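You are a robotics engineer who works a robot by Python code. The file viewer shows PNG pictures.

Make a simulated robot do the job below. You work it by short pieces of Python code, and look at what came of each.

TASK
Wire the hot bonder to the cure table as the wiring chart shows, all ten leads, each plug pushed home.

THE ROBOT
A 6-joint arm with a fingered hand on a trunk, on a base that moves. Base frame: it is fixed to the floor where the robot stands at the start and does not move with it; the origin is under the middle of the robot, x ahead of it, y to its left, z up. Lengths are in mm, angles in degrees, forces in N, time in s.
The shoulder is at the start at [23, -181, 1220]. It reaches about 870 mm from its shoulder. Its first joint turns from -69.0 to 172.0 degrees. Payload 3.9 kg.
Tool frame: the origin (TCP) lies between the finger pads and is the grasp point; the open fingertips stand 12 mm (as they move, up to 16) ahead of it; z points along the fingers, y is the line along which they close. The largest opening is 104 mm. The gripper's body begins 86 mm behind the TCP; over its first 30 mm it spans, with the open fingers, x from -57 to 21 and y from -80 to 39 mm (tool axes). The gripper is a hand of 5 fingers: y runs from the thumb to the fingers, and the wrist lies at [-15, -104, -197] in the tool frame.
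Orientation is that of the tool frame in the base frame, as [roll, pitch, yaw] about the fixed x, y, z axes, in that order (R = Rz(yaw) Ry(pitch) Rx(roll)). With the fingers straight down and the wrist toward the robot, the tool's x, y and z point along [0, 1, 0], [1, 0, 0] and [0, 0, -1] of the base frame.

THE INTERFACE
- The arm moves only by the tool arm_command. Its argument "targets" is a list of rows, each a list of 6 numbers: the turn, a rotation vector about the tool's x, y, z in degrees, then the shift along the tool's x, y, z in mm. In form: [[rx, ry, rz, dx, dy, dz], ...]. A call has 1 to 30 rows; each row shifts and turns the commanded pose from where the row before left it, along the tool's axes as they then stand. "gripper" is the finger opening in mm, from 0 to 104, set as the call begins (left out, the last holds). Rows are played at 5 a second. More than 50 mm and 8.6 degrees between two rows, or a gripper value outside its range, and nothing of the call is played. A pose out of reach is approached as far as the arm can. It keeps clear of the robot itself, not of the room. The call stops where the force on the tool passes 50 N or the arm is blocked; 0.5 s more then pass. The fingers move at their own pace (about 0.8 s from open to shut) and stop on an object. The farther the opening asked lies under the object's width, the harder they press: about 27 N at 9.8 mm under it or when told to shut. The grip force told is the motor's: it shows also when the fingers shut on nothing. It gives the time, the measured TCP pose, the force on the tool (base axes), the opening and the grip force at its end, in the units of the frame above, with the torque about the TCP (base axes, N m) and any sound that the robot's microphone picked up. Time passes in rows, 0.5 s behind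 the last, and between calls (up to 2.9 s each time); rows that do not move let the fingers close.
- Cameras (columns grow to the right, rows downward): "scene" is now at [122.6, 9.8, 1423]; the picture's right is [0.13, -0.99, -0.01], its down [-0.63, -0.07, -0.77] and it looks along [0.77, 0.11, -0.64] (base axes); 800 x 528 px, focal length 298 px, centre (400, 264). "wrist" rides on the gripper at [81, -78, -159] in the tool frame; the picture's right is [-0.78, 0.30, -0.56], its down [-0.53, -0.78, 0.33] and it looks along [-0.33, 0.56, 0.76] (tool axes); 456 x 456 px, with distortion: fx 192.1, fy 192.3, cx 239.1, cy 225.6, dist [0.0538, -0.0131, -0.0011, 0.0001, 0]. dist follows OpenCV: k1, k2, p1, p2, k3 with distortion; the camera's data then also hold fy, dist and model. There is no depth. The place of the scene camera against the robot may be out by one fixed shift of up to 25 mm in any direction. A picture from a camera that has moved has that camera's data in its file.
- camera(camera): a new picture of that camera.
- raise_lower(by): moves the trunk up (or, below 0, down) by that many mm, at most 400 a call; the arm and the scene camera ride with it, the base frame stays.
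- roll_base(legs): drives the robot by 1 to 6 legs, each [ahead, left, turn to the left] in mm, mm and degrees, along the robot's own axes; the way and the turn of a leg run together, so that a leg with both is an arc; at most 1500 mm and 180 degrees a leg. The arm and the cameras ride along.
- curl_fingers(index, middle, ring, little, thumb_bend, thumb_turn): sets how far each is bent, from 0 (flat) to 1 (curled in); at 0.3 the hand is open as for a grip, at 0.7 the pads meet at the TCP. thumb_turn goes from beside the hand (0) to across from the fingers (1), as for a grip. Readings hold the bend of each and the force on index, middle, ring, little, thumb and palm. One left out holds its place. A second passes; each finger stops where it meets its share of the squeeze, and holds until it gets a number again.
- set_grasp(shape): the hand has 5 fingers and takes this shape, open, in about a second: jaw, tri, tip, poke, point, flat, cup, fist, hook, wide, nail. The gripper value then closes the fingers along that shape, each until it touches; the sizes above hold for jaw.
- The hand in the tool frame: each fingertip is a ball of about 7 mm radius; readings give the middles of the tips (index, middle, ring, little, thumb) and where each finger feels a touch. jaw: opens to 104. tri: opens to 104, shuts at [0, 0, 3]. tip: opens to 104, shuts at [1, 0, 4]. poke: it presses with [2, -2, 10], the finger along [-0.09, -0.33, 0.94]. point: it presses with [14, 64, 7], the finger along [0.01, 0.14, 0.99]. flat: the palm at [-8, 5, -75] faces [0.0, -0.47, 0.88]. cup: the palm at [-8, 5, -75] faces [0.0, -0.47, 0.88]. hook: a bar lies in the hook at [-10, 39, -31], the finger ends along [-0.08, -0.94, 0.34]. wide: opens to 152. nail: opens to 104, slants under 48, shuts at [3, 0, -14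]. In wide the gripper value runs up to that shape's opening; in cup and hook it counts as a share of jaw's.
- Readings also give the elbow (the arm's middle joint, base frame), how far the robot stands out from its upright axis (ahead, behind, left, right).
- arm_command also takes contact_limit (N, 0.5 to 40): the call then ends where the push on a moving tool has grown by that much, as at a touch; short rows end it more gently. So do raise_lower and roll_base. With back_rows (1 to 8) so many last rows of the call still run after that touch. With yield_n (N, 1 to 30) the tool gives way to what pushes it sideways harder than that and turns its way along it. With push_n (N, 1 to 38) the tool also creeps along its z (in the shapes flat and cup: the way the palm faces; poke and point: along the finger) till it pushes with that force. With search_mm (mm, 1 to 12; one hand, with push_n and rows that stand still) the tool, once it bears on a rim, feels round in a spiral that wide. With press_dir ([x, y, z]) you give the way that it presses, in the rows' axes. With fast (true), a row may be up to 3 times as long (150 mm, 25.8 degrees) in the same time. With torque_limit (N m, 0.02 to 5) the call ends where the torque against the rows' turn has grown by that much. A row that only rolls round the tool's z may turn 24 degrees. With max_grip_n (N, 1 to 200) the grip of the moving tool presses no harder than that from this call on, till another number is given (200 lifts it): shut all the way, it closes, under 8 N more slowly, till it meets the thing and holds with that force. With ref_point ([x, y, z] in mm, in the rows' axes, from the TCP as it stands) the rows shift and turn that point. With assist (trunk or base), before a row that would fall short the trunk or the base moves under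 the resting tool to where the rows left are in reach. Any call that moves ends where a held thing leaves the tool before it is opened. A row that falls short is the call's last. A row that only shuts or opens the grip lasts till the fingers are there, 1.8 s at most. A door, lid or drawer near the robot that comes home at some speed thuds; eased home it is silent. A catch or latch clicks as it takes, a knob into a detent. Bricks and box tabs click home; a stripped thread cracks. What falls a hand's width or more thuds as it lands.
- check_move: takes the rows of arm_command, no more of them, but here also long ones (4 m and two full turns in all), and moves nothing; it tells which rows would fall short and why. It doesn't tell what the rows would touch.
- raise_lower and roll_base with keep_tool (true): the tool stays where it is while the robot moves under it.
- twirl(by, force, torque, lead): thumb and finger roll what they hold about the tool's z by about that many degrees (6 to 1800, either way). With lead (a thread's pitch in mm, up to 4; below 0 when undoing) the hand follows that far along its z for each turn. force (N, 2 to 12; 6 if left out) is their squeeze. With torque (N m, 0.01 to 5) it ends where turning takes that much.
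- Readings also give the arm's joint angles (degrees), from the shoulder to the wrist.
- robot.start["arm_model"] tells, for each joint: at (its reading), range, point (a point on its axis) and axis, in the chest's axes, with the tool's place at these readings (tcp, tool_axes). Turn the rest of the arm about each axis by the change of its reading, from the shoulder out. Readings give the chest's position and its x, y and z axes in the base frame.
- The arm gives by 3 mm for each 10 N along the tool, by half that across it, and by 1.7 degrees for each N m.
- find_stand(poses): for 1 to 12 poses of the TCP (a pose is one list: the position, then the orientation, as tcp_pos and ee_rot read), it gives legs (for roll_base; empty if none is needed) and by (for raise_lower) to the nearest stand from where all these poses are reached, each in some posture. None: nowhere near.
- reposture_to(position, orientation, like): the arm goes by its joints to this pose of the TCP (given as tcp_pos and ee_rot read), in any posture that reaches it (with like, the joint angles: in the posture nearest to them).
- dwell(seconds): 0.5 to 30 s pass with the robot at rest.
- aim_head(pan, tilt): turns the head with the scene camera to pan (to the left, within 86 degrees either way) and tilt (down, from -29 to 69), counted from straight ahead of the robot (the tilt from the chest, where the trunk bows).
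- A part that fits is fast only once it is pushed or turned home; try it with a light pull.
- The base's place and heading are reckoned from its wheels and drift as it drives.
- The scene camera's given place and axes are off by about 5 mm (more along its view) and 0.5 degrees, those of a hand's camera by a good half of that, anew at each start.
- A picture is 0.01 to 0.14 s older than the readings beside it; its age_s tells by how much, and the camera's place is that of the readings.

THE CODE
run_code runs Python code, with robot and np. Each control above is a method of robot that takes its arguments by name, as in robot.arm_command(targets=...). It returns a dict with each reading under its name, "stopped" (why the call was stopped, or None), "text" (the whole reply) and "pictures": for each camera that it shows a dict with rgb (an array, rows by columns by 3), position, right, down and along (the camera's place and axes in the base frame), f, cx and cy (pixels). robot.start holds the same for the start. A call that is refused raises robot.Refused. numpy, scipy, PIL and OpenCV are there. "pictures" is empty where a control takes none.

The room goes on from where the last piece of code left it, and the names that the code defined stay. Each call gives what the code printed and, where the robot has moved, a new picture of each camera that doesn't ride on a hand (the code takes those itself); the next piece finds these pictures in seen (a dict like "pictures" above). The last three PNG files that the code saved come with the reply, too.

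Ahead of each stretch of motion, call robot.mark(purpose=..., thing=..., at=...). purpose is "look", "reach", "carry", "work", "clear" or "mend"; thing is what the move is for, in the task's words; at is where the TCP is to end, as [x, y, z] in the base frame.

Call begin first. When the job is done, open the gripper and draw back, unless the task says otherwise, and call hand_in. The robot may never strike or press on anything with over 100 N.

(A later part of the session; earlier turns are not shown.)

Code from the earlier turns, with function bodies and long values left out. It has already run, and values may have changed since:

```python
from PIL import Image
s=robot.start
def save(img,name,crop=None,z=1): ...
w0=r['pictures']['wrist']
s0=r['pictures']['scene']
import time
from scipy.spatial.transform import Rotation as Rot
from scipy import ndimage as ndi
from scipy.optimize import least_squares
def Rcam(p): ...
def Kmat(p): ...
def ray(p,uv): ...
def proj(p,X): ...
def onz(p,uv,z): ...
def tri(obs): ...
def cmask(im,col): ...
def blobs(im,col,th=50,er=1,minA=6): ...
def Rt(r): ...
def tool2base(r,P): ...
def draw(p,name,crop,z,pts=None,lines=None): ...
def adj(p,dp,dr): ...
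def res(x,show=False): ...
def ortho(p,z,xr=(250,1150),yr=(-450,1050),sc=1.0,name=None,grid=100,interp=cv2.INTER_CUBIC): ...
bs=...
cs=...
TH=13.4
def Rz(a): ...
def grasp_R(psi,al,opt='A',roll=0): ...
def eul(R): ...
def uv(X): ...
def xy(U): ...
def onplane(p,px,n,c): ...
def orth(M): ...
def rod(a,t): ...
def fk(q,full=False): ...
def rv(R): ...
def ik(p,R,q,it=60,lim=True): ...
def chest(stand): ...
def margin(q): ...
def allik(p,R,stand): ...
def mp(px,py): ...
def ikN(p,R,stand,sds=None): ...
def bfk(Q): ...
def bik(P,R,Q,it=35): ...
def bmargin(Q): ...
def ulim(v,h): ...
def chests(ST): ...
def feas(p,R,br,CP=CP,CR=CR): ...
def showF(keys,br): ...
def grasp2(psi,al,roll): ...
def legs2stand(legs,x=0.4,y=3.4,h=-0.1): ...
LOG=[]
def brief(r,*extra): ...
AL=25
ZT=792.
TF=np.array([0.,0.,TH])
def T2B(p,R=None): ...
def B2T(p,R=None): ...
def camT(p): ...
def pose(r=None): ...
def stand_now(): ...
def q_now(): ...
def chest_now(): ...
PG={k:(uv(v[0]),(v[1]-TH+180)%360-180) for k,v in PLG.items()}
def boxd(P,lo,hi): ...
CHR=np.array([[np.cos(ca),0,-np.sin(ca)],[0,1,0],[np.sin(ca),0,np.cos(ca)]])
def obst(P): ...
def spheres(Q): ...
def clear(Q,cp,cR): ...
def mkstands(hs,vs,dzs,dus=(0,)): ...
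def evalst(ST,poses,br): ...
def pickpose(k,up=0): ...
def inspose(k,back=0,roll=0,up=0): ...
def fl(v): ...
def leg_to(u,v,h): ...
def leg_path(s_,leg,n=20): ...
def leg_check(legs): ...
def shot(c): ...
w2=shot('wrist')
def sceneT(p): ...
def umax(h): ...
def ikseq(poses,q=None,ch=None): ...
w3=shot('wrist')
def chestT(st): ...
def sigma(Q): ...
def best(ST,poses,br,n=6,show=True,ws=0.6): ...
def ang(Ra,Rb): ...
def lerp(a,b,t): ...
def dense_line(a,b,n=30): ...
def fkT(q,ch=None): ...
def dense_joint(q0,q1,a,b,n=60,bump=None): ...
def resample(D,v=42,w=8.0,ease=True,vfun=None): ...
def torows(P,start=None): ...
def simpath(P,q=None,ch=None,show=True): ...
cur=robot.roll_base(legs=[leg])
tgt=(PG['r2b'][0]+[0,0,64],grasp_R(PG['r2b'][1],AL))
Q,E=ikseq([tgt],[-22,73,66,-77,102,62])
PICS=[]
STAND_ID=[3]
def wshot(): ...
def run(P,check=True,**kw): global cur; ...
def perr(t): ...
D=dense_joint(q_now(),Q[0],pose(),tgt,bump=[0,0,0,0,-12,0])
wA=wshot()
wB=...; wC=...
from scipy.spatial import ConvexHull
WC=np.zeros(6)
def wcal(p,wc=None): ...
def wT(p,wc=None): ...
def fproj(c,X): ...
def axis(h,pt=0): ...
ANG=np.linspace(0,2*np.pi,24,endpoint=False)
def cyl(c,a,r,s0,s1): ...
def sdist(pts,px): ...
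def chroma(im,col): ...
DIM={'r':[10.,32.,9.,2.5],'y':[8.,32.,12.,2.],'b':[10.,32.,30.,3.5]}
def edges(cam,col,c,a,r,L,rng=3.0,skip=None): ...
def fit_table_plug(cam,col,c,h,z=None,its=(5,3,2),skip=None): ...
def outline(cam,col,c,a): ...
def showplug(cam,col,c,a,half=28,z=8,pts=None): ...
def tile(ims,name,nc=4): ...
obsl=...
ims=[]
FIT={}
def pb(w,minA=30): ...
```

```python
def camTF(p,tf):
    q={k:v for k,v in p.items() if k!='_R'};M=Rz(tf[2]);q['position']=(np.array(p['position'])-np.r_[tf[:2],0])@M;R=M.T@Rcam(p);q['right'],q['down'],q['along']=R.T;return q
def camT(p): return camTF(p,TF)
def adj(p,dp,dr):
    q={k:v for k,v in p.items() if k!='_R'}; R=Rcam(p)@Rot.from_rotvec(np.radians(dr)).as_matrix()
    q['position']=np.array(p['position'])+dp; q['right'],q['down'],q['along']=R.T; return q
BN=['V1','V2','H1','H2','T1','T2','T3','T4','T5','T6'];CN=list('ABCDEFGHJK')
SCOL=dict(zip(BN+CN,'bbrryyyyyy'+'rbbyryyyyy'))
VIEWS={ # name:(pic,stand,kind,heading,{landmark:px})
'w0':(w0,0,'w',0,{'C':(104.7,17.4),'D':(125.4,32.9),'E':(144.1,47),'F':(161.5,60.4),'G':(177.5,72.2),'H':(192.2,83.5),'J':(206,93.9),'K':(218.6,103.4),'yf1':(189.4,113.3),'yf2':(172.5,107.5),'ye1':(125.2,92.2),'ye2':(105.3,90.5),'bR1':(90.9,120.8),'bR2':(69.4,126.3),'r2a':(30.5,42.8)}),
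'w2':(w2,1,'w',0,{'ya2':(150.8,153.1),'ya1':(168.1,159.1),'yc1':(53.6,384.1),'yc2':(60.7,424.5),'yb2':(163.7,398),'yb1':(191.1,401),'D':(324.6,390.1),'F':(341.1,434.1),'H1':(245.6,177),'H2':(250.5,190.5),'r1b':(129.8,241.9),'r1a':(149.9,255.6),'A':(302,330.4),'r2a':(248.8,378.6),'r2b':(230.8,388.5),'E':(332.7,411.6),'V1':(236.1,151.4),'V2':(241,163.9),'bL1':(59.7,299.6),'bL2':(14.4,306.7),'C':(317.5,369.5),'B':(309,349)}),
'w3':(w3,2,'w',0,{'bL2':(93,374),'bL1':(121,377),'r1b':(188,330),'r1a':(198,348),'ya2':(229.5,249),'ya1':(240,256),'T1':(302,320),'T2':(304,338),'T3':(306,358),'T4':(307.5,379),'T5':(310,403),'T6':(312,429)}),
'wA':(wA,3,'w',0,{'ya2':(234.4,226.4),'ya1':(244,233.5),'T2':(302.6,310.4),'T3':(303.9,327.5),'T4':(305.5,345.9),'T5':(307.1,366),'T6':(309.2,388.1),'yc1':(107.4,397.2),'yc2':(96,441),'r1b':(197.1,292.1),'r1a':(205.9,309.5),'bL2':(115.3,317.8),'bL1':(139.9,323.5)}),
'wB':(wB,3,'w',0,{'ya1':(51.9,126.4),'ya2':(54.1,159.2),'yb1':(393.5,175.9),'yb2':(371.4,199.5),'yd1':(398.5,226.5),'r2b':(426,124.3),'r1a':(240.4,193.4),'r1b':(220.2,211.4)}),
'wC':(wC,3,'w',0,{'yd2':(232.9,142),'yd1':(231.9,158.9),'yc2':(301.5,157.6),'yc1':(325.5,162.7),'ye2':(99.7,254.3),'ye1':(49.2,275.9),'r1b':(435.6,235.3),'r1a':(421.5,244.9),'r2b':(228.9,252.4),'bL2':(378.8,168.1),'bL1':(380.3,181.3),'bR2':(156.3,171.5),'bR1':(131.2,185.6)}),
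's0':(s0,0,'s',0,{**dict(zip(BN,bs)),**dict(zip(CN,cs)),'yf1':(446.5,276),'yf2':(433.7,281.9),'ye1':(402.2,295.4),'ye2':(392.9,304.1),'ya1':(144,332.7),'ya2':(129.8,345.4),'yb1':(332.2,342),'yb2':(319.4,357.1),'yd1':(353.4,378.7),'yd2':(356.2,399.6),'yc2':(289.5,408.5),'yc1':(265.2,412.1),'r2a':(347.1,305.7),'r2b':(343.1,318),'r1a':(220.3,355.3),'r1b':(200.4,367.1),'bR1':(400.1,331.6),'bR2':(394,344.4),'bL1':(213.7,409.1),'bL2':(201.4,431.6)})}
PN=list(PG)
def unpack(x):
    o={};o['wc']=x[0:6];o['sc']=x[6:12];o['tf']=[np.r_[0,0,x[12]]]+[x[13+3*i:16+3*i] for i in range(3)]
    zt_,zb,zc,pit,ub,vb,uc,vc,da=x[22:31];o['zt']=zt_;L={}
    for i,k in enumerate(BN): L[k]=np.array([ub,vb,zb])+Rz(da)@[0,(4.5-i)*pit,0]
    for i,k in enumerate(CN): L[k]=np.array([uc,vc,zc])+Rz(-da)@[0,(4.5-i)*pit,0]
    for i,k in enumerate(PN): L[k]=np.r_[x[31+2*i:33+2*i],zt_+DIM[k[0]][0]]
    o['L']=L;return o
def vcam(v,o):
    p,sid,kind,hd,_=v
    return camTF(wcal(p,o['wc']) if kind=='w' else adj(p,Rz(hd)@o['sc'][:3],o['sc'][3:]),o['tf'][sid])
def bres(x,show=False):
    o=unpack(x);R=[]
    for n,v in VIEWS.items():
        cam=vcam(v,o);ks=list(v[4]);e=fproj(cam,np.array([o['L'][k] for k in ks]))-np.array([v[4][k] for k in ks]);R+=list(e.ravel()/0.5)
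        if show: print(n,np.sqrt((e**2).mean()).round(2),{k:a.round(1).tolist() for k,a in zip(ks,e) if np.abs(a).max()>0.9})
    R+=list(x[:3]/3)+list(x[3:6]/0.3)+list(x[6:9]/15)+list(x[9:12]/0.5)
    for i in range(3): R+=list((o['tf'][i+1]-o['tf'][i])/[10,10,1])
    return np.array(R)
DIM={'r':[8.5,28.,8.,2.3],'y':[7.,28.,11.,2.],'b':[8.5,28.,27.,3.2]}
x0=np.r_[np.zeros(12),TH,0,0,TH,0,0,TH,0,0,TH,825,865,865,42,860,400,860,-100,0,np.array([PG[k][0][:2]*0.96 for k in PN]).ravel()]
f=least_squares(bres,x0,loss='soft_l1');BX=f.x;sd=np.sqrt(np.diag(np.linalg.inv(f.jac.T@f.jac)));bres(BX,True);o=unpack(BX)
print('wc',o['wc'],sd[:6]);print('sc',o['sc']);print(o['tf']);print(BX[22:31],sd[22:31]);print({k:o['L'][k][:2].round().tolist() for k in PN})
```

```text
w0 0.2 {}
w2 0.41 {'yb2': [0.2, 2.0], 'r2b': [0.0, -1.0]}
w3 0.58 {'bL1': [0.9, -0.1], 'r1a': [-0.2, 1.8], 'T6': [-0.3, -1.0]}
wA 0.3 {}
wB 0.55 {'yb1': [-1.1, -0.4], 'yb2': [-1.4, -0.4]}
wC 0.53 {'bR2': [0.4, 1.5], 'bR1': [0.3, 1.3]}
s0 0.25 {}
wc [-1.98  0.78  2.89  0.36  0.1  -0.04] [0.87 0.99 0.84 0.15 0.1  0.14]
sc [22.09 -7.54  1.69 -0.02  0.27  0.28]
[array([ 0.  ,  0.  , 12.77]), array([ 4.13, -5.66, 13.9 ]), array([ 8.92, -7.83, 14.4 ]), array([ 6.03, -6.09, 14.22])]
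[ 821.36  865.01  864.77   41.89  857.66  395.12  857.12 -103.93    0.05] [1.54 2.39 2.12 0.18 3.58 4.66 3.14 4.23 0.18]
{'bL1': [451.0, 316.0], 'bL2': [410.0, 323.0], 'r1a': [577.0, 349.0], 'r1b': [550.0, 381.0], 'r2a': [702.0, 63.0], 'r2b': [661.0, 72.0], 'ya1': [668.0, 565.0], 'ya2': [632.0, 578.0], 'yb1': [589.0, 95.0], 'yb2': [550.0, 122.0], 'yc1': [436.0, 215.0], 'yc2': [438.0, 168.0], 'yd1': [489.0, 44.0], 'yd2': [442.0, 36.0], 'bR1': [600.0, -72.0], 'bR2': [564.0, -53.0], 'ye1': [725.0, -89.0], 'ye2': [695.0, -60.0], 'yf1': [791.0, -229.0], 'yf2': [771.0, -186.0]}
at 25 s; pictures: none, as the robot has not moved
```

```python
WC=o['wc'].copy();SC=o['sc'].copy();TF=o['tf'][3].copy();ZT=o['zt'];SK={k:o['L'][k] for k in BN+CN}
S0=vcam(VIEWS['s0'],o);eu=np.array([1.,0,0])
print('bonder top',onplane(S0,[(133.5,244),(306,233.5)],eu,858),'cure top',onplane(S0,[(325,247),(477.5,237)],eu,858))
print('bottoms',onz(S0,[(161,283),(315.5,272),(329.5,271.5),(474,261.5)],ZT))
for uu in (865,880): print('chart bottom',onplane(S0,[(141,241.5),(300,232)],eu,uu))
for uu in (1000,1030): print('chart top',onplane(S0,[(116.5,122),(287,116.5)],eu,uu))
print('table corners',onz(S0,[(594.5,420),(0,485),(0,432),(138,272),(483,226)],ZT))
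print('feet',onz(S0,[(488,494),(532,487),(205,524)],25));print('stand',stand_now())
# plug sizes from silhouettes
EO=[]
for it in range(2):
  EO=[]
  for n in ('w0','w2','wA','wB','wC'):
    cam=vcam(VIEWS[n],o)
    for k,px in VIEWS[n][4].items():
        if k not in PG: continue
        c,h,e,fr=fit_table_plug(cam,k[0],onz(cam,px,ZT+DIM[k[0]][0]),PG[k][1],its=(3,2));FIT[n,k]=(c,h)
        E_,_=edges(cam,k[0],c,axis(h),*DIM[k[0]][:2],2)
        if fr>0.6: EO.append((n,k,cam,c,h,E_))
  for col in 'ryb':
    sel=[e for e in EO if e[1][0]==col and e[0] in('wB','wC')]
    def rs(x): return np.concatenate([sdist(fproj(e[2],cyl(np.r_[x[2+3*i:4+3*i],ZT+x[0]],axis(x[4+3*i]),x[0],-x[1]/2,x[1]/2)),e[5]) for i,e in enumerate(sel)])
    g=least_squares(rs,np.r_[DIM[col][:2],np.concatenate([np.r_[e[3][:2],e[4]] for e in sel])],loss='cauchy',f_scale=0.5);DIM[col][:2]=g.x[:2].round(2).tolist();print(col,len(sel),g.x[:2],np.median(np.abs(g.fun)))
ims=[]
for n,k,cam,c,h,E_ in EO:
    if n in('wB','wC'): ims.append(showplug(cam,k[0],c,axis(h),22,5));print(n,k,c[:2].round(1),round(h,1))
tile(ims,'a.png',7)
```

```text
bonder top [[858.   618.16 967.94]
 [858.   165.54 966.74]] cure top [[ 858.    121.78  916.64]
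 [ 858.   -331.    916.1 ]]
bottoms [[ 863.09  623.34  821.36]
 [ 862.32  167.29  821.36]
 [ 859.85  124.16  821.36]
 [ 857.56 -334.42  821.36]]
chart bottom [[865.   601.94 969.88]
 [865.   182.63 968.43]]
chart bottom [[880.   615.04 960.45]
 [880.   187.04 958.97]]
chart top [[1000.    590.68 1235.07]
 [1000.    178.2  1233.81]]
chart top [[1030.    612.37 1228.44]
 [1030.    185.47 1227.14]]
table corners [[ 356.38 -423.79  821.36]
 [ 361.1   636.14  821.36]
 [ 453.77  715.44  821.36]
 [ 924.73  722.11  821.36]
 [1060.09 -429.37  821.36]]
feet [[ 426.59 -380.95   25.  ]
 [ 430.54 -556.62   25.  ]
 [ 445.61  661.06   25.  ]]
stand (np.float64(155.03623721463077), np.float64(70.87304502106753), np.float64(74.37914221082599), 44.59999999999991)
r 6 [ 7.69 26.82] 0.12107336059263218
y 11 [ 6.2  26.73] 0.11723465810451827
b 4 [ 7.73 24.76] 0.1082162984349111
r 6 [ 7.6  26.38] 0.13644617978497564
y 11 [ 6.11 26.35] 0.12672127844789838
b 4 [ 7.64 23.36] 0.119364742728294
wB ya1 [668.1 563.2] 96.6
wB ya2 [632.4 575.7] 91.4
wB yb1 [589.3  95.6] -117.3
wB yb2 [551.  123.3] -110.1
wB yd1 [489.9  45.4] 96.4
wB r2b [661.2  73.5] -95.8
wB r1a [576.8 348.1] -138.0
wB r1b [549.8 381. ] -138.0
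wC yd2 [443.3  36.9] 100.6
wC yd1 [489.4  43.8] 98.4
wC yc2 [440.1 168.4] -174.2
wC yc1 [438.9 214.2] -180.6
wC ye2 [695.6 -59.4] 45.5
wC ye1 [725.5 -88.2] 47.7
wC r1b [550.8 379.6] -136.7
wC r1a [577.2 347.5] -134.9
wC r2b [660.8  72.5] -96.1
wC bL2 [412.3 322. ] -99.3
wC bL1 [453.2 314.9] -98.1
wC bR2 [563.4 -52.5] 59.1
wC bR1 [599.7 -70.6] 57.8
at 25 s; pictures: a.png
```

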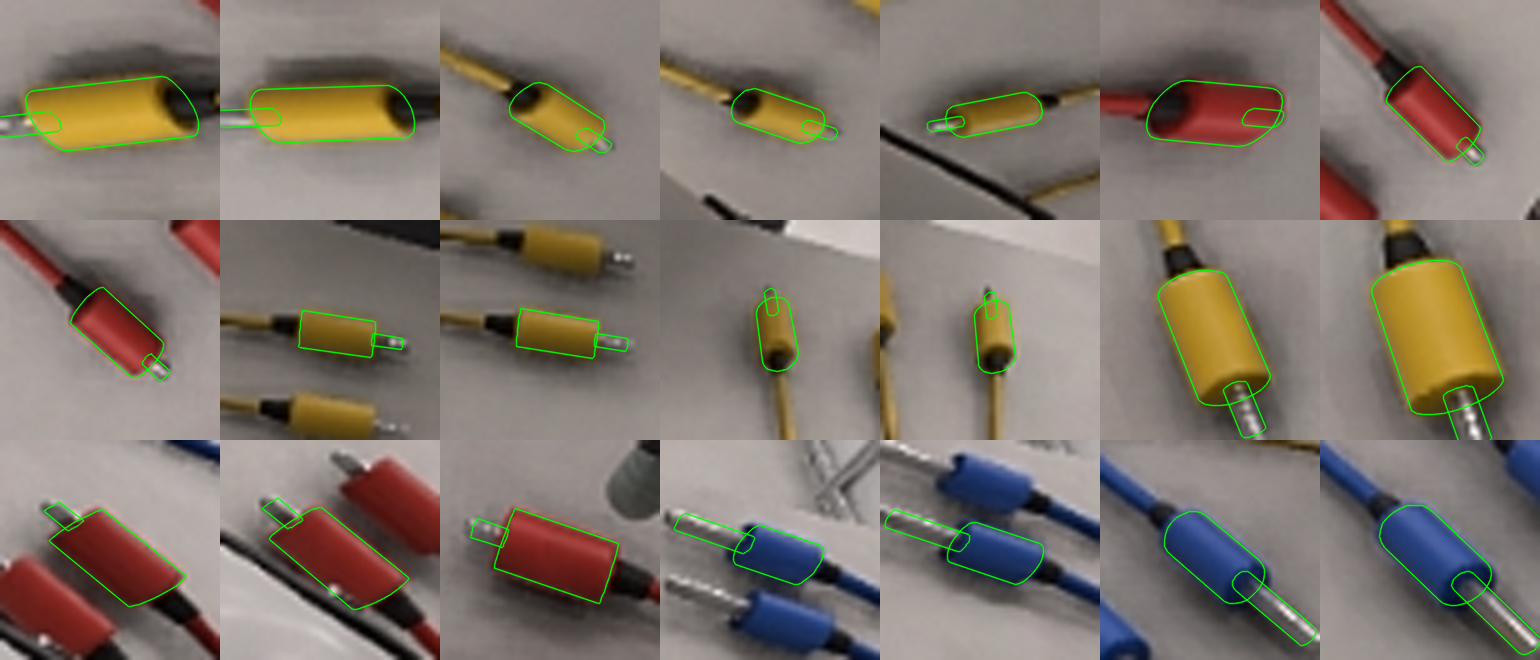

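```python
DIM={'r':[7.5,26.,9.,2.2],'y':[6.,26.,11.,2.],'b':[7.5,24.,27.,3.]}
def obst(P):
    a=boxd(P,(857,163,780),(1060,622,969));b=boxd(P,(857,-335,780),(1060,124,918));t=boxd(P,(357,-430,780),(1062,722,ZT))
    c=boxd((P-np.array([864,0,969]))@CHR.T,(0,180,0),(200,605,305))
    return np.minimum(np.minimum(a,b),np.minimum(c,t))
for k in PN:
    hs=[FIT[n,k][1] for n in('wC','wB','wA','w2','w0') if (n,k) in FIT];PG[k]=(o['L'][k],(hs[0]+180)%360-180)
PP=np.array([0,0,4.])
def gp(c,h,back=2.,up=0.,al=None):
    R=grasp_R(h,AL if al is None else al);return (np.array(c)-back*axis(h)+[0,0,up]-R@PP,R)
c,h=FIT['wC','r2b'];tgt=gp(c,h,up=15);print(pose()[0],tgt[0])
P=resample(dense_line(pose(),tgt),v=20);simpath(P)
run(P,gripper=28);print(perr(tgt));brief(cur,'fingertips')
w=wshot();cam=wT(w);c,h,e,fr=fit_table_plug(cam,'r',c,h);print(c,h,e,fr)
p,R=pose();tp=p+np.array(cur['fingertips'])@R.T
img=draw(cam,'a.png',(180,200,300,320),8,fproj(cam,tp[[0,4]]),outline(cam,'r',c,axis(h)))
```

```text
[686.52  82.67 865.2 ] [661.24  76.21 847.68]
{'n': 2, 'err': np.float64(0.0), 'margin': [41.0, 75.0, 66.0, 86.0, 15.0, 109.0], 'clear': 13, 'sigma': 32, 'step': 2, 'zmin': 848, 'qend': [-25.0, 72.0, 70.0, -77.0, 98.0, 63.0]}
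(array([-1.5, -1.9, -0.7]), array([-0.1,  0.4,  0.1]))
{'t': 26.3, 'stopped': None, 'tcp_pos': [627.3, 228.0, 847.0], 'ee_rot': [179.6, -25.1, -81.6], 'wrist_force': [-0.7, -0.1, -0.1], 'width': 29.8, 'gripper_force': 0.9, 'fingertips': [[1.1, 16.2, 2.5], [-8.7, -4.0, -48.6], [-24.5, -7.1, -55.5], [-37.1, -8.2, -63.4], [-0.3, -18.3, 2.3]]}
[659.66  71.51 828.86] -94.77833242180935 0.27234075331384133 0.8607594936708861
at 26 s; pictures: scene, a.png
```

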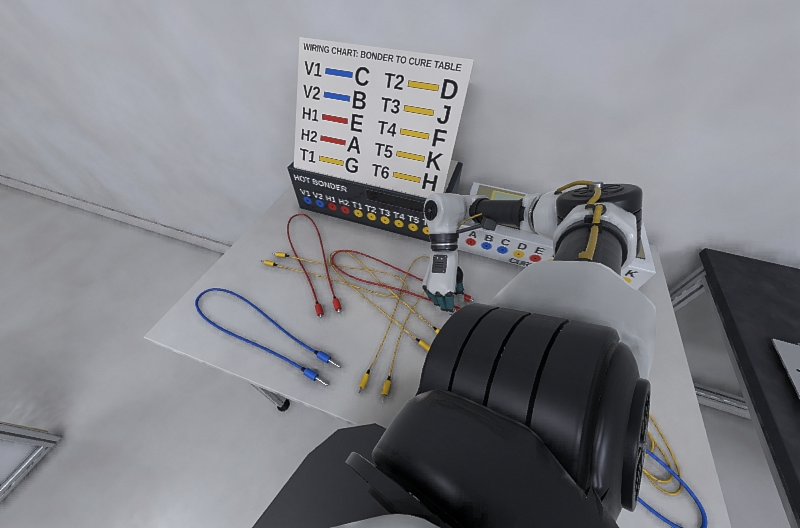

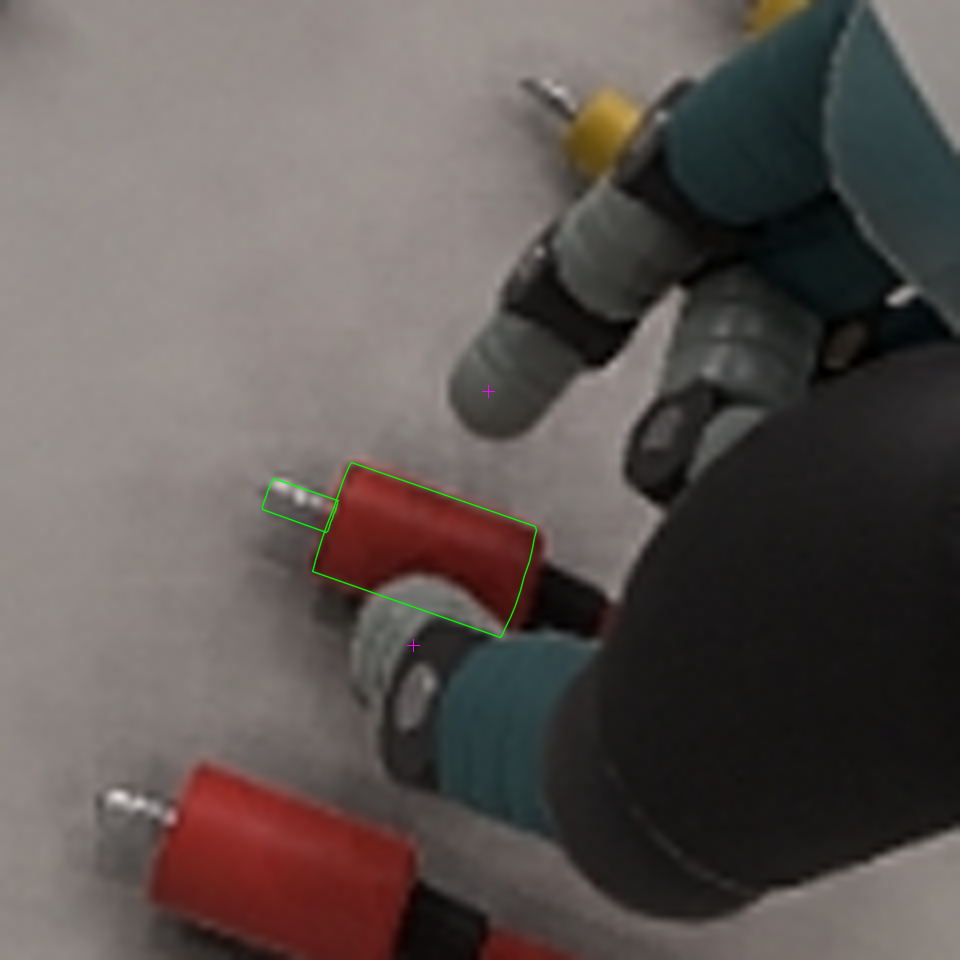

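```python
cur=robot.dwell(seconds=0.5);print(cur['text']);print(perr(tgt))
print(B2T(w['position'])-pose()[0], (B2T(w['position'])-pose()[0])@pose()[1])
for p_ in PICS: print((np.array(p_['position'])-p_['r']['tcp_pos'])@Rt(p_['r']), np.degrees(rv(Rt(p_['r']).T@Rcam(p_))))
```

```text
t: 26.8
tcp_pos: [627.0, 228.5, 847.1]
ee_rot: [179.6, -25.1, -81.7]
wrist_force: [0.0, 0.7, -0.2]
mean force: [-0.43, -0.12, 0.34]
moment: [0.01, 0.02, -0.02]
width: 23.3
gripper_force: 0.0
shape: tip
bend: [0.59, 0.93, 0.95, 0.96, 0.61, 1.0]
finger forces: [0.0, 0.1, 0.0, 0.1, 0.0, 0.0]
fingertips: [[-0.4, 20.3, 4.2], [-8.9, -3.9, -47.6], [-24.7, -7.0, -54.8], [-37.3, -7.5, -62.5], [-0.1, -21.1, 2.6]]
joint angles: [-28.7, 74.4, 0.0, 72.1, -74.2, 96.0, 63.0]
elbow: [639.0, 83.5, 1171.7]
trunk travel left (down, up): [-368.0, 89.0]
robot x, y, heading: [138.9, 100.7, 88.6]
stands out: [311.0, 315.0, 287.0, 677.0]
chest position: [143.7, 75.6, 1265.0]
chest axes: [[0.0261, 0.9994, -0.022], [-0.9996, 0.0262, 0.0044], [0.005, 0.0219, 0.9997]]
head pan, tilt: [-54.9, 50.1]
stops so far: 2
(array([-1.7, -1.4, -0.6]), array([-0.1,  0.4,  0. ]))
[ 78.46 -14.42 178.8 ] [  81.5   -78.42 -159.82]
[  80.83  -77.98 -158.96] [-38.42  38.41 143.67]
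[  80.93  -79.6  -158.48] [-38.7   38.38 143.58]
[  81.33  -78.33 -159.64] [-38.42  38.57 143.51]
[  81.18  -78.18 -160.08] [-38.54  38.37 143.71]
at 27 s; pictures: scene
```

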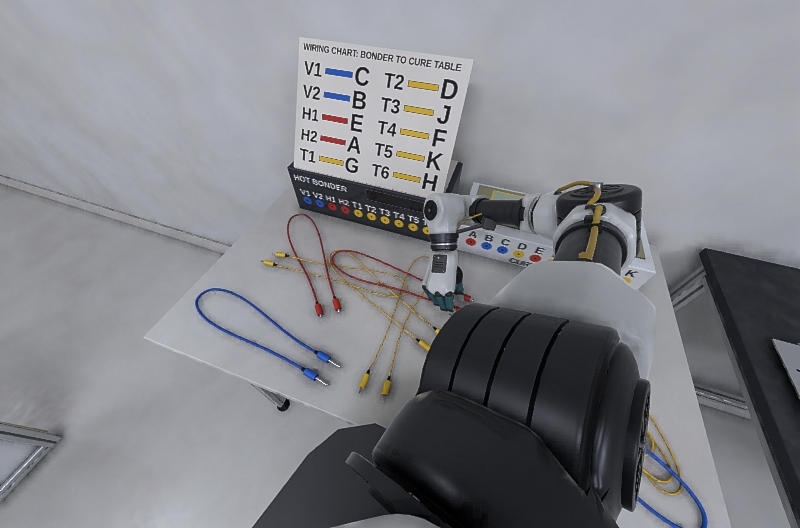

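```python
def down_path(tg,steps):
    p0=pose();out=[]
    for s_ in steps: out.append((tg[0]+[0,0,s_],tg[1]))
    return out
c=np.array([660.0,72.0,ZT+7.5]);h=-95.3;tgt=gp(c,h)
P=down_path(tgt,[10,5.5,3,2,1,0,-1,-2,-3,-4])
run(P,contact_limit=2.5);print(perr(tgt));print(cur['text'])
p,R=pose();print(p+np.array(cur['fingertips'])@R.T)
```

```text
STOP stopped in row 8: the force on the tool changed by as much as was asked; the commanded pose now lies on the row's line, as far along as the tool got
(array([ 0.2, -1.4,  0.8]), array([ 0.3, -0.3,  0. ]))
t: 29.0
tcp_pos: [628.1, 228.2, 833.3]
ee_rot: [-179.7, -24.7, -81.2]
wrist_force: [0.0, -0.3, 0.5]
moment: [-0.01, 0.01, -0.01]
width: 26.4
gripper_force: 0.0
shape: tip
bend: [0.59, 0.93, 0.95, 0.96, 0.59, 1.0]
finger forces: [0.6, 0.0, 0.1, 0.0, 0.0, 0.0]
fingertips: [[-0.4, 20.3, 4.2], [-8.9, -3.9, -47.6], [-24.7, -7.0, -54.8], [-37.3, -7.5, -62.5], [-0.4, -21.2, 3.4]]
touch: [[-5.4, 22.7, 12.0], -, -, -, -]
joint angles: [-24.8, 70.6, 0.0, 70.3, -79.7, 98.0, 62.2]
elbow: [636.6, 82.7, 1154.8]
joints allow a turn about the tool's z of: [10.0, -20.0]
trunk travel left (down, up): [-368.0, 89.0]
robot x, y, heading: [138.9, 100.7, 88.6]
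stands out: [311.0, 315.0, 287.0, 675.0]
chest position: [143.7, 75.5, 1265.0]
chest axes: [[0.0261, 0.9994, -0.022], [-0.9996, 0.0262, 0.0044], [0.005, 0.0219, 0.9997]]
head pan, tilt: [-54.9, 50.1]
stops so far: 2
stopped in row 8: the force on the tool changed by as much as was asked; the commanded pose now lies on the row's line, as far along as the tool got
[[640.24  74.77 829.22]
 [666.84 101.8  872.84]
 [671.53 118.81 872.8 ]
 [673.38 133.36 874.53]
 [681.59  71.28 830.14]]
at 29 s; pictures: scene
```

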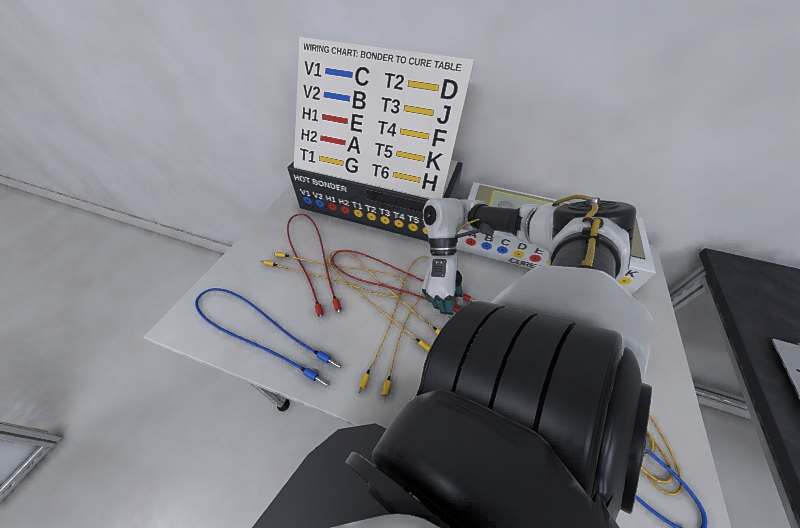

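```python
ZT=820.5
w_pre=wshot()
cur=robot.arm_command(targets=[[0,0,0,0,0,0]],gripper=0);print(cur['text'])
w=wshot();cam=wT(w);c1,h1,e,fr=fit_table_plug(cam,'r',c,h);print(c1,h1,e,fr)
c0,h0,e,fr=fit_table_plug(wT(w_pre),'r',c,h);print('before',c0,h0,e,fr)
p,R=pose();tp=p+np.array(cur['fingertips'])@R.T
draw(cam,'a.png',(190,210,290,310),9,fproj(cam,tp[[0,4]]),outline(cam,'r',c1,axis(h1)));
```

```text
t: 30.5
tcp_pos: [628.0, 228.2, 833.2]
ee_rot: [-179.7, -24.7, -81.2]
wrist_force: [-0.4, -0.5, -0.3]
mean force: [0.04, -0.02, 0.03]
moment: [0.01, 0.0, 0.02]
width: 10.9
gripper_force: 27.2
shape: tip
bend: [0.68, 0.97, 0.98, 1.0, 0.64, 1.0]
finger forces: [25.3, 0.0, 0.0, 0.0, 25.2, 0.1]
fingertips: [[0.9, 9.9, 3.5], [-9.7, -4.0, -53.1], [-25.1, -6.7, -59.5], [-35.3, -8.0, -66.7], [0.0, -12.5, 2.0]]
touch: [[0.8, 5.5, 2.7], -, -, -, [0.0, -7.9, 2.4]]
joint angles: [-24.8, 70.6, 0.0, 70.3, -79.8, 97.9, 62.2]
elbow: [636.6, 82.7, 1154.8]
joints allow a turn about the tool's z of: [10.0, -20.0]
trunk travel left (down, up): [-368.0, 89.0]
robot x, y, heading: [138.9, 100.7, 88.6]
stands out: [311.0, 315.0, 287.0, 675.0]
chest position: [143.7, 75.6, 1265.0]
chest axes: [[0.0261, 0.9994, -0.022], [-0.9996, 0.0262, 0.0044], [0.005, 0.0219, 0.9997]]
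head pan, tilt: [-54.9, 50.1]
stops so far: 2
[660.58  71.75 828.  ] -93.28556872976752 0.19038128040187985 0.7590361445783133
before [659.56  72.09 828.  ] -96.60805789635474 0.3538993804446591 1.0
at 30 s; pictures: scene, a.png
```

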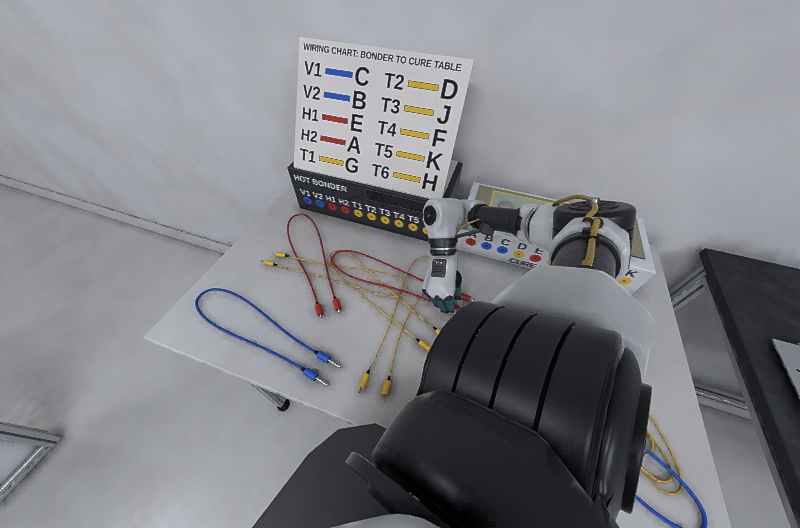

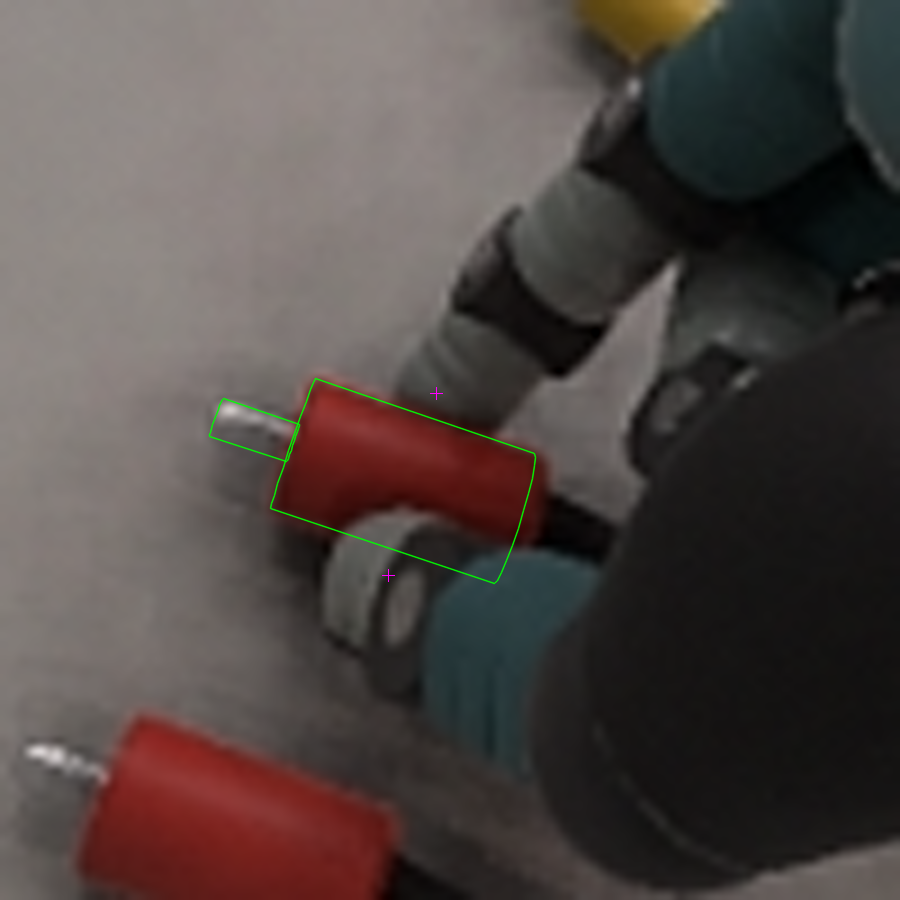

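```python
p,R=pose();HELD=dict(col='r',c=R.T@(c1-p),a=R.T@axis(h1));print(HELD)
def ins_pose(k,gap,roll=0,dv=0,dz=0,H=None):
    """tool pose that puts the held plug's pin tip `gap` mm in front of socket k, along the socket axis"""
    H=H or HELD;r,L,pl,_=DIM[H['col']];R=grasp_R(0,AL,'A',roll);a=R@H['a'];w_=np.cross(a,[1,0,0])
    R=Rot.from_rotvec(w_/max(np.linalg.norm(w_),1e-9)*np.arcsin(np.linalg.norm(w_))).as_matrix()@R
    tip=H['c']+H['a']*(L/2+pl);return (SK[k]+[-gap,dv,dz]-R@tip,R)
for ro in (0,5,10):
    Q,E=ikseq([ins_pose('A',g,ro) for g in (50,20,-9)],[-20,74,80,-135,90,-10]);print(ro,Q.round(),E,sigma(Q),clear(Q,*chest_now()))
Q,E=ikseq([(p+[0,0,z],R) for z in (0,15,30,45)]);print(Q.round(),E,sigma(Q))
```

```text
{'col': 'r', 'c': array([ 0.14, -0.32,  5.79]), 'a': array([ 0.91, -0.04,  0.42])}
0 [[ -39.   93.   91. -115.   86.    7.]
 [ -30.   86.   86. -122.   91.   -2.]
 [ -23.   81.   80. -128.   93.  -10.]] [0.01 0.   0.03] [ 3.7  18.97 28.85] [74.85 49.06 24.29]
5 [[ -22.   75.   95. -129.   98.    3.]
 [ -61.  114.   85.  -93.   60.   12.]
 [ -42.   96.   80. -109.   74.   -1.]] [31.25 22.76 17.9 ] [39.16 53.56  6.78] [81.47 58.34 31.46]
10 [[ -37.   87.   96. -118.   80.   13.]
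 [ -41.   97.   90. -107.   74.    8.]
 [ -39.   91.   83. -113.   72.    2.]] [76.   86.91 63.07] [16.67  9.19  6.81] [75.45 71.04 38.75]
[[-23.  69.  69. -82.  99.  62.]
 [-27.  74.  71. -76.  97.  62.]
 [-36.  81.  74. -66.  91.  61.]
 [-41.  87.  76. -60.  87.  61.]] [ 0.    0.03  0.02 19.04] [38.29 29.14 11.85  2.  ]
at 30 s; pictures: none, as the robot has not moved
```

```python
def umax(h): return float(np.interp(abs(h),[0,16,35,65,90],[180,163,145,146,155]))
def ulim(v,h):
    u=umax(h)
    for lu,lv in ((426,-381),(432,665),(428,-557)):
        if abs(v-lv)<335: u=min(u,lu-np.sqrt(335**2-(v-lv)**2))
    return u
def pickpose(k,up=0): return gp(PG[k][0],PG[k][1],up=up+2)
def inspose(k,back=0,roll=0,up=0):
    R=grasp_R(0,AL,'A',roll);return (SK[k]+[-15-back,0,up]-R@[0,0,5.5],R)
def score(ST,poses,br,ws=0.5):
    M,QQ,CL=evalst(ST,poses,br);SG=sigma(QQ.reshape(-1,6)).reshape(M.shape)
    return np.minimum(np.minimum(M.min(1),CL.min(1)+5),SG.min(1)*ws-4),QQ
HS=(20,35,50,65,80);VS=np.arange(-150,901,50);DZ=(-40,45,120)
STA=mkstands(HS,VS,DZ);TB={}
t0=time.time()
for br in ('P-','N'):
    for k in ['r2a','bL1','r1a','yb1','yc1','ya1','yd1','bR1','ye1','yf1']: TB[k,br]=score(STA,[pickpose(k),pickpose(k,50)],br)
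    for k in ['V1','H2','T3','T6','A','E','K']: TB[k,br]=score(STA,[inspose(k),inspose(k,60)],br)
print(time.time()-t0)
def showT(br,hs=HS):
  for ih,h in enumerate(HS):
    if h not in hs: continue
    print(br,'h',h,'v -150..900 step 50; dz',DZ)
    for k in ['r2a','bL1','r1a','yb1','yc1','ya1','yd1','bR1','ye1','yf1','V1','H2','T3','T6','A','E','K']:
        m=TB[k,br][0].reshape(len(HS),len(DZ),-1)[ih]
        print('%3s'%k,'|'.join(''.join('.' if a<4 else ('o' if a<10 else '#') for a in mm) for mm in m))
showT('P-')
```

```text
32.08073687553406
P- h 20 v -150..900 step 50; dz (-40, 45, 120)
r2a ......................|......................|......................
bL1 ......................|......................|...................o##
r1a ......................|......................|......................
yb1 ......................|......................|......................
yc1 ........##............|....ooo####o.....o....|...o############o.....
ya1 ..............####o...|.............o#oo.....|.............o......##
yd1 ......................|....oo................|....o##...............
bR1 ......................|......................|......................
ye1 .....o#...............|.......oo.............|........##oo..........
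yf1 .....o##...o..........|.......o###...........|........o#............
 V1 ......................|......................|......................
 H2 ......................|......................|......................
 T3 ......................|......................|......................
 T6 ......................|......................|......................
  A ......................|......................|......................
  E ......................|......................|......................
  K ......................|......................|......................
P- h 35 v -150..900 step 50; dz (-40, 45, 120)
r2a ......................|......................|......................
bL1 ......................|......................|................o#....
r1a ......................|......................|......................
yb1 ......................|......................|......................
yc1 .o....o#..............|o########.............|o##########.....o.....
ya1 ............###.......|............o###o.....|............o###o.....
yd1 ......................|......................|......................
bR1 ......................|......................|......................
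ye1 ...o..................|......................|......................
yf1 ...o..................|....o.................|......o##o............
 V1 ......................|......................|......................
 H2 ......................|....................o.|......................
 T3 ......................|...................o..|....................o.
 T6 .............o........|......................|......................
  A ......................|............oooo......|......................
  E .......o..............|.........o............|...........o..........
  K ...o..................|.....o................|.......o..............
P- h 50 v -150..900 step 50; dz (-40, 45, 120)
r2a ......................|...........o..........|......................
bL1 ......................|............o.........|............o#........
r1a ..........o...........|..........o#o.........|......ooooo#####o.....
yb1 ......................|........o.............|........o##ooo........
yc1 ......................|#######...............|########o.............
ya1 ..........o##.........|............oo........|.............oo.......
yd1 ......................|......................|......................
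bR1 ......................|......................|......................
ye1 .o....................|......................|......................
yf1 o.....................|.o....................|...o..................
 V1 ......................|...................o..|....................##
 H2 ...............o......|................oo....|..................o#..
 T3 ............o.........|.............oo.......|...............oo##o..
 T6 ......................|...........#..........|............o###o.....
  A .......o..............|........o.............|..........##..o.......
  E ....o.................|.....#................|......o##.............
  K ......................|.#....................|..o#o.................
P- h 65 v -150..900 step 50; dz (-40, 45, 120)
r2a ......................|......................|.......oooo...........
bL1 ......................|.........o............|.........o##..........
r1a ......o#..............|....ooo##o............|.....######o..........
yb1 ......................|....#.................|...o###...............
yc1 ......................|o.....................|######o...............
ya1 .........o............|......................|......................
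yd1 ......................|......................|......................
bR1 ......................|......................|......................
ye1 ......................|......................|......................
yf1 ......................|......................|o.....................
 V1 ......................|...............o#.....|.................##...
 H2 ............o.........|.............#........|..............##o.....
 T3 ......................|..........o...........|...........o#o........
 T6 .......o..............|........#.............|........o##...........
  A ......................|.....o................|......o#o.............
  E ......................|..#...................|...##.................
  K ......................|......................|#.....................
P- h 80 v -150..900 step 50; dz (-40, 45, 120)
r2a ......................|...o..................|...o##................
bL1 ......#...............|......o#..............|......o###............
r1a .ooo#o................|..o####...............|....####o.............
yb1 o.....................|o#o...................|####..................
yc1 ......................|......................|...o..................
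ya1 ......o#..............|......................|......................
yd1 ......................|......................|......................
bR1 ......................|......................|......................
ye1 ......................|......................|......................
yf1 ......................|......................|......................
 V1 ......................|.............o........|.............###......
 H2 ......................|..........o...........|..........o##.........
 T3 ......................|........o.............|........##o...........
 T6 ......................|.....o................|.....o##..............
  A ......................|...o..................|...##o................
  E ......................|......................|##....................
  K ......................|......................|......................
at 30 s; pictures: none, as the robot has not moved
```

```python
showT('N')
```

```text
N h 20 v -150..900 step 50; dz (-40, 45, 120)
r2a ......................|......................|......................
bL1 ......................|......................|....................oo
r1a ......................|......................|......................
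yb1 ......................|......................|......................
yc1 ......................|........o##......o....|........o########.....
ya1 .............#.o##....|.............#######..|............o########o
yd1 ......................|......................|....o###..............
bR1 ......................|...o##................|...#####..............
ye1 .....##...............|.o######o.............|.o##########o.........
yf1 o...###o....o.........|###########o..........|##########............
 V1 ...............o######|..................####|...................o##
 H2 ............o#########|............o#########|...................o##
 T3 ..........o###########|..........o###########|...........o##........
 T6 .......oo#########o...|.......o########......|.........#####........
  A .....o##########......|.....o#########.......|......o#######........
  E ..o###########........|.oo##########.........|...o#######o..........
  K ##########............|#########.............|#######o..............
N h 35 v -150..900 step 50; dz (-40, 45, 120)
r2a ......................|......................|......................
bL1 ......................|......................|......................
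r1a ......................|......................|......................
yb1 ......................|......................|......................
yc1 ......................|......#oo.............|...o######............
ya1 ..........o...#.......|..........o######.....|.........o########....
yd1 ......................|......................|...o##o...............
bR1 ......................|.o#oo.................|.o####................
ye1 ...o..................|#####.................|#######...............
yf1 .o#...................|#####.................|##########............
 V1 ............ooooooo.o.|.............o########|.................#####
 H2 ..........oooooooo#...|...........#########o.|............o#########
 T3 .......oooo...oo#.....|........o##########...|..........###########.
 T6 .....ooo..............|......############....|.......o########......
  A ..oooo....o...........|...o#########.o#......|.....#########o.......
  E ooo....o..............|#########o............|.o##########..........
  K ......................|#####o................|########..............
N h 50 v -150..900 step 50; dz (-40, 45, 120)
r2a ......................|......................|......................
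bL1 ......................|......................|.............o........
r1a ..........#...........|..........o#..........|..........o######o....
yb1 ......................|.......o..............|........o#o...........
yc1 ......................|oo###o................|o#######..............
ya1 ....ooo#....o.........|.....oo#######........|......#########o......
yd1 ......................|......................|..###.................
bR1 o.....................|##o...................|####o.................
ye1 .o....................|###...................|####o.................
yf1 ......................|#o....................|###o..................
 V1 ......................|............oooooo#...|.............#######o.
 H2 ......................|.........#ooo.o##.....|..........o########...
 T3 ......................|.......ooo..oo........|........#########o....
 T6 ......................|....#ooo..o...........|.....o#######..oo.....
  A ......................|..ooo...o.............|...#######o...........
  E ......................|oo..oo................|#######...............
  K ......................|o.....................|###...................
N h 65 v -150..900 step 50; dz (-40, 45, 120)
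r2a ......................|......................|.......ooooo..........
bL1 ......................|.........o............|..........oo..........
r1a ......o#..............|......o##.............|....ooo####...........
yb1 ...#..................|...o#.................|....o##...............
yc1 ......................|###o..................|######................
ya1 ...###................|....#######o..........|.....########.........
yd1 ......................|......................|###o..................
bR1 ......................|o.....................|###...................
ye1 ......................|o.....................|##....................
yf1 ......................|......................|......................
 V1 ......................|..........o...........|...........o#o##o.....
 H2 ......................|......................|.........#oooo........
 T3 ......................|.....o................|......o#ooo...........
 T6 ......................|......................|....#oooo.............
  A ......................|o.....................|..#ooo................
  E ......................|......................|ooo...................
  K ......................|......................|......................
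N h 80 v -150..900 step 50; dz (-40, 45, 120)
r2a ......................|......................|......................
bL1 ......o...............|......oo..............|......o##.............
r1a ..o##.................|..o###................|...#####..............
yb1 #.....................|##....................|o###..................
yc1 #.....................|##o...................|####o.................
ya1 ..######..............|..o######.............|...o#######...........
yd1 ......................|......................|##....................
bR1 ......................|......................|#.....................
ye1 ......................|......................|......................
yf1 ......................|......................|......................
 V1 ......................|......................|..........o...........
 H2 ......................|......................|........o.............
 T3 ......................|......................|.....o................
 T6 ......................|......................|...o..................
  A ......................|......................|o.....................
  E ......................|......................|......................
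  K ......................|......................|......................
at 30 s; pictures: none, as the robot has not moved
```

```python
def tang(w,px,z2=2.5):
    cam=wT(w);x,y,h=w['r']['robot x, y, heading'];c=B2T([x,y,0]);hd=h-TF[2]
    for q in px:
        v=ray(cam,np.array(q)/z2);t=((c-cam['position'])[:2]@v[:2])/(v[:2]@v[:2]);X=cam['position']+t*v;n=(X-c)[:2]
        print(q,'z',round(X[2]),'support',round(np.linalg.norm(n)),'dir in robot frame',round((np.degrees(np.arctan2(n[1],n[0]))-hd+180)%360-180))
tang(wC,[(440,255),(431,215),(425,158),(418,90),(408,10),(762,345),(805,255),(838,185),(877,98),(912,40)])
print();tang(wB,[(680,810),(695,865),(710,915),(728,970),(750,1035),(775,1110)])
print();tang(wA,[(100,740),(0,662)],2)
```

```text
(440, 255) z 759 support 231 dir in robot frame -143
(431, 215) z 796 support 235 dir in robot frame -142
(425, 158) z 839 support 235 dir in robot frame -142
(418, 90) z 883 support 235 dir in robot frame -142
(408, 10) z 926 support 236 dir in robot frame -142
(762, 345) z 735 support 158 dir in robot frame 0
(805, 255) z 832 support 156 dir in robot frame 0
(838, 185) z 889 support 155 dir in robot frame 0
(877, 98) z 945 support 152 dir in robot frame 1
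(912, 40) z 978 support 156 dir in robot frame 0

(680, 810) z 721 support 172 dir in robot frame 31
(695, 865) z 789 support 176 dir in robot frame 31
(710, 915) z 840 support 178 dir in robot frame 31
(728, 970) z 887 support 178 dir in robot frame 31
(750, 1035) z 933 support 177 dir in robot frame 31
(775, 1110) z 976 support 177 dir in robot frame 31

(100, 740) z -488 support 127 dir in robot frame -94
(0, 662) z 17 support 183 dir in robot frame 32
at 30 s; pictures: none, as the robot has not moved
```

```python
def umax(h): return float(np.interp(abs(h),[0,16,35,65,90],[165,150,136,136,140]))
ST=mkstands(range(64,86,3),range(0,261,15),(120,))
best(ST,[pickpose('r2a'),pickpose('r2a',50),inspose('A'),inspose('A',60)],'P-',8,ws=0.5);
```

```text
[139.0, 45.0, 85.0, 120.0] m [14, 18, 33, 24] cl [8, 38, 29, 80] sg [35, 31, 42, 33] [[-14, 60, 34, -92, 101, 42], [-31, 69, 47, -73, 97, 48], [-33, 74, 67, -128, 80, -9], [-42, 79, 80, -123, 81, 5]]
[139.0, 60.0, 82.0, 120.0] m [13, 15, 31, 29] cl [7, 38, 29, 80] sg [36, 34, 46, 39] [[-10, 59, 34, -96, 102, 41], [-25, 68, 47, -79, 100, 48], [-28, 72, 68, -133, 83, -11], [-37, 76, 81, -128, 84, 2]]
[139.0, 75.0, 82.0, 120.0] m [14, 18, 32, 22] cl [7, 39, 29, 80] sg [36, 32, 42, 32] [[-14, 60, 35, -93, 101, 41], [-31, 69, 48, -75, 97, 47], [-34, 75, 68, -129, 79, -9], [-44, 80, 82, -124, 80, 5]]
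[138.0, 90.0, 79.0, 120.0] m [13, 15, 30, 28] cl [7, 39, 29, 80] sg [37, 35, 46, 38] [[-10, 59, 35, -98, 102, 40], [-25, 68, 48, -81, 100, 46], [-29, 73, 69, -134, 82, -12], [-38, 77, 82, -129, 83, 1]]
[138.0, 105.0, 79.0, 120.0] m [14, 17, 32, 21] cl [7, 39, 29, 80] sg [37, 33, 42, 31] [[-14, 60, 36, -95, 101, 39], [-30, 69, 49, -77, 98, 45], [-34, 75, 70, -130, 78, -10], [-45, 81, 83, -125, 78, 4]]
[139.0, 30.0, 85.0, 120.0] m [12, 15, 31, 29] cl [8, 37, 29, 80] sg [34, 33, 46, 40] [[-10, 59, 32, -95, 102, 42], [-25, 67, 46, -77, 100, 49], [-27, 72, 66, -132, 84, -11], [-36, 75, 79, -127, 86, 2]]
[139.0, 45.0, 82.0, 120.0] m [12, 13, 27, 27] cl [8, 38, 29, 80] sg [35, 36, 50, 45] [[-6, 58, 32, -100, 103, 42], [-20, 66, 46, -83, 102, 49], [-23, 70, 67, -137, 86, -13], [-32, 73, 80, -132, 88, -1]]
[138.0, 120.0, 76.0, 120.0] m [12, 14, 29, 27] cl [7, 39, 29, 80] sg [38, 36, 46, 38] [[-10, 59, 36, -101, 103, 38], [-24, 68, 48, -84, 101, 45], [-29, 73, 70, -135, 81, -13], [-39, 78, 84, -130, 82, 1]]
at 30 s; pictures: none, as the robot has not moved
```

```python
def toolcam(w):
    """wrist camera in the tool frame (fixed mount + correction)"""
    q=dict(w);q.pop('_R',None);q['position']=CAMP;q['right'],q['down'],q['along']=CAMR.T;return wcal(q)
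CAMP=np.mean([(np.array(p_['position'])-p_['r']['tcp_pos'])@Rt(p_['r']) for p_ in [wA,w_pre,w]]+[(w0['position']-s['tcp_pos'])@Rt(s)],0)
CAMR=Rot.from_matrix([Rt(p_['r']).T@Rcam(p_) for p_ in [wA,w_pre,w]]+[Rt(s).T@Rcam(w0)]).mean().as_matrix();print(CAMP)
w_g=w
def showheld(w,H=None,z=8,half=32):
    H=H or HELD;return showplug(toolcam(w),H['col'],H['c'],H['a'],half,z)
robot.mark(purpose='carry',thing='red lead plug to cure table socket A',at=fl(T2B(ins_pose('A',-9)[0])))
p,R=pose();ok=run([(p+[0,0,z],R) for z in (7,17,24)]);brief(cur,'touch')
w=wshot();tile([showheld(w_g),showheld(w)],'a.png',2)
if ok:
    leg=leg_to(137,95,78);print(leg,leg_check([leg]))
    cur=robot.roll_base(legs=[leg]);STAND_ID[0]+=1;brief(cur,'touch')
    if not cur['stopped']:
        cur=robot.raise_lower(by=75);brief(cur,'touch','chest position','chest axes','joint angles','trunk travel left (down, up)')
    print(stand_now());w4=wshot();tile([showheld(w_g),showheld(w),showheld(w4)],'a.png',3);save(w4['rgb'],'b.png',None,2)
```

```text
[  80.62  -78.36 -159.45]
{'t': 32.2, 'stopped': None, 'tcp_pos': [629.8, 229.5, 857.7], 'ee_rot': [-179.7, -24.7, -81.2], 'wrist_force': [0.3, 0.2, 0.1], 'width': 10.8, 'gripper_force': 27.2, 'touch': [[0.6, 5.9, 3.0], None, None, None, [0.1, -8.5, 2.7]]}
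[19.127, 23.278, 3.621] (np.float64(17.5), 19)
{'t': 33.8, 'stopped': None, 'tcp_pos': [594.7, 280.7, 856.9], 'ee_rot': [-179.7, -24.9, -77.5], 'wrist_force': [0.3, 0.5, -1.3], 'width': 10.8, 'gripper_force': 26.9, 'touch': [[0.7, 6.0, 2.8], None, None, None, [1.3, -8.3, 3.4]]}
{'t': 35.6, 'stopped': None, 'tcp_pos': [595.6, 278.9, 931.3], 'ee_rot': [-179.8, -24.6, -77.6], 'wrist_force': [0.1, -0.2, -0.3], 'width': 10.8, 'gripper_force': 26.9, 'touch': [[0.9, 6.1, 3.0], None, None, None, [0.7, -8.9, 3.0]], 'chest position': [122.9, 89.9, 1340.0], 'chest axes': [[-0.0371, 0.9993, -0.0002], [-0.9993, -0.0371, 0.0044], [0.0044, 0.0003, 1.0]], 'joint angles': [-30.5, 76.0, 0.0, 73.0, -73.1, 95.3, 63.0], 'trunk travel left (down, up)': [-443.0, 14.0]}
(np.float64(136.13183723881832), np.float64(97.63726855836637), np.float64(77.979142210826), 119.59999999999991)
at 36 s; pictures: scene, a.png, b.png
```

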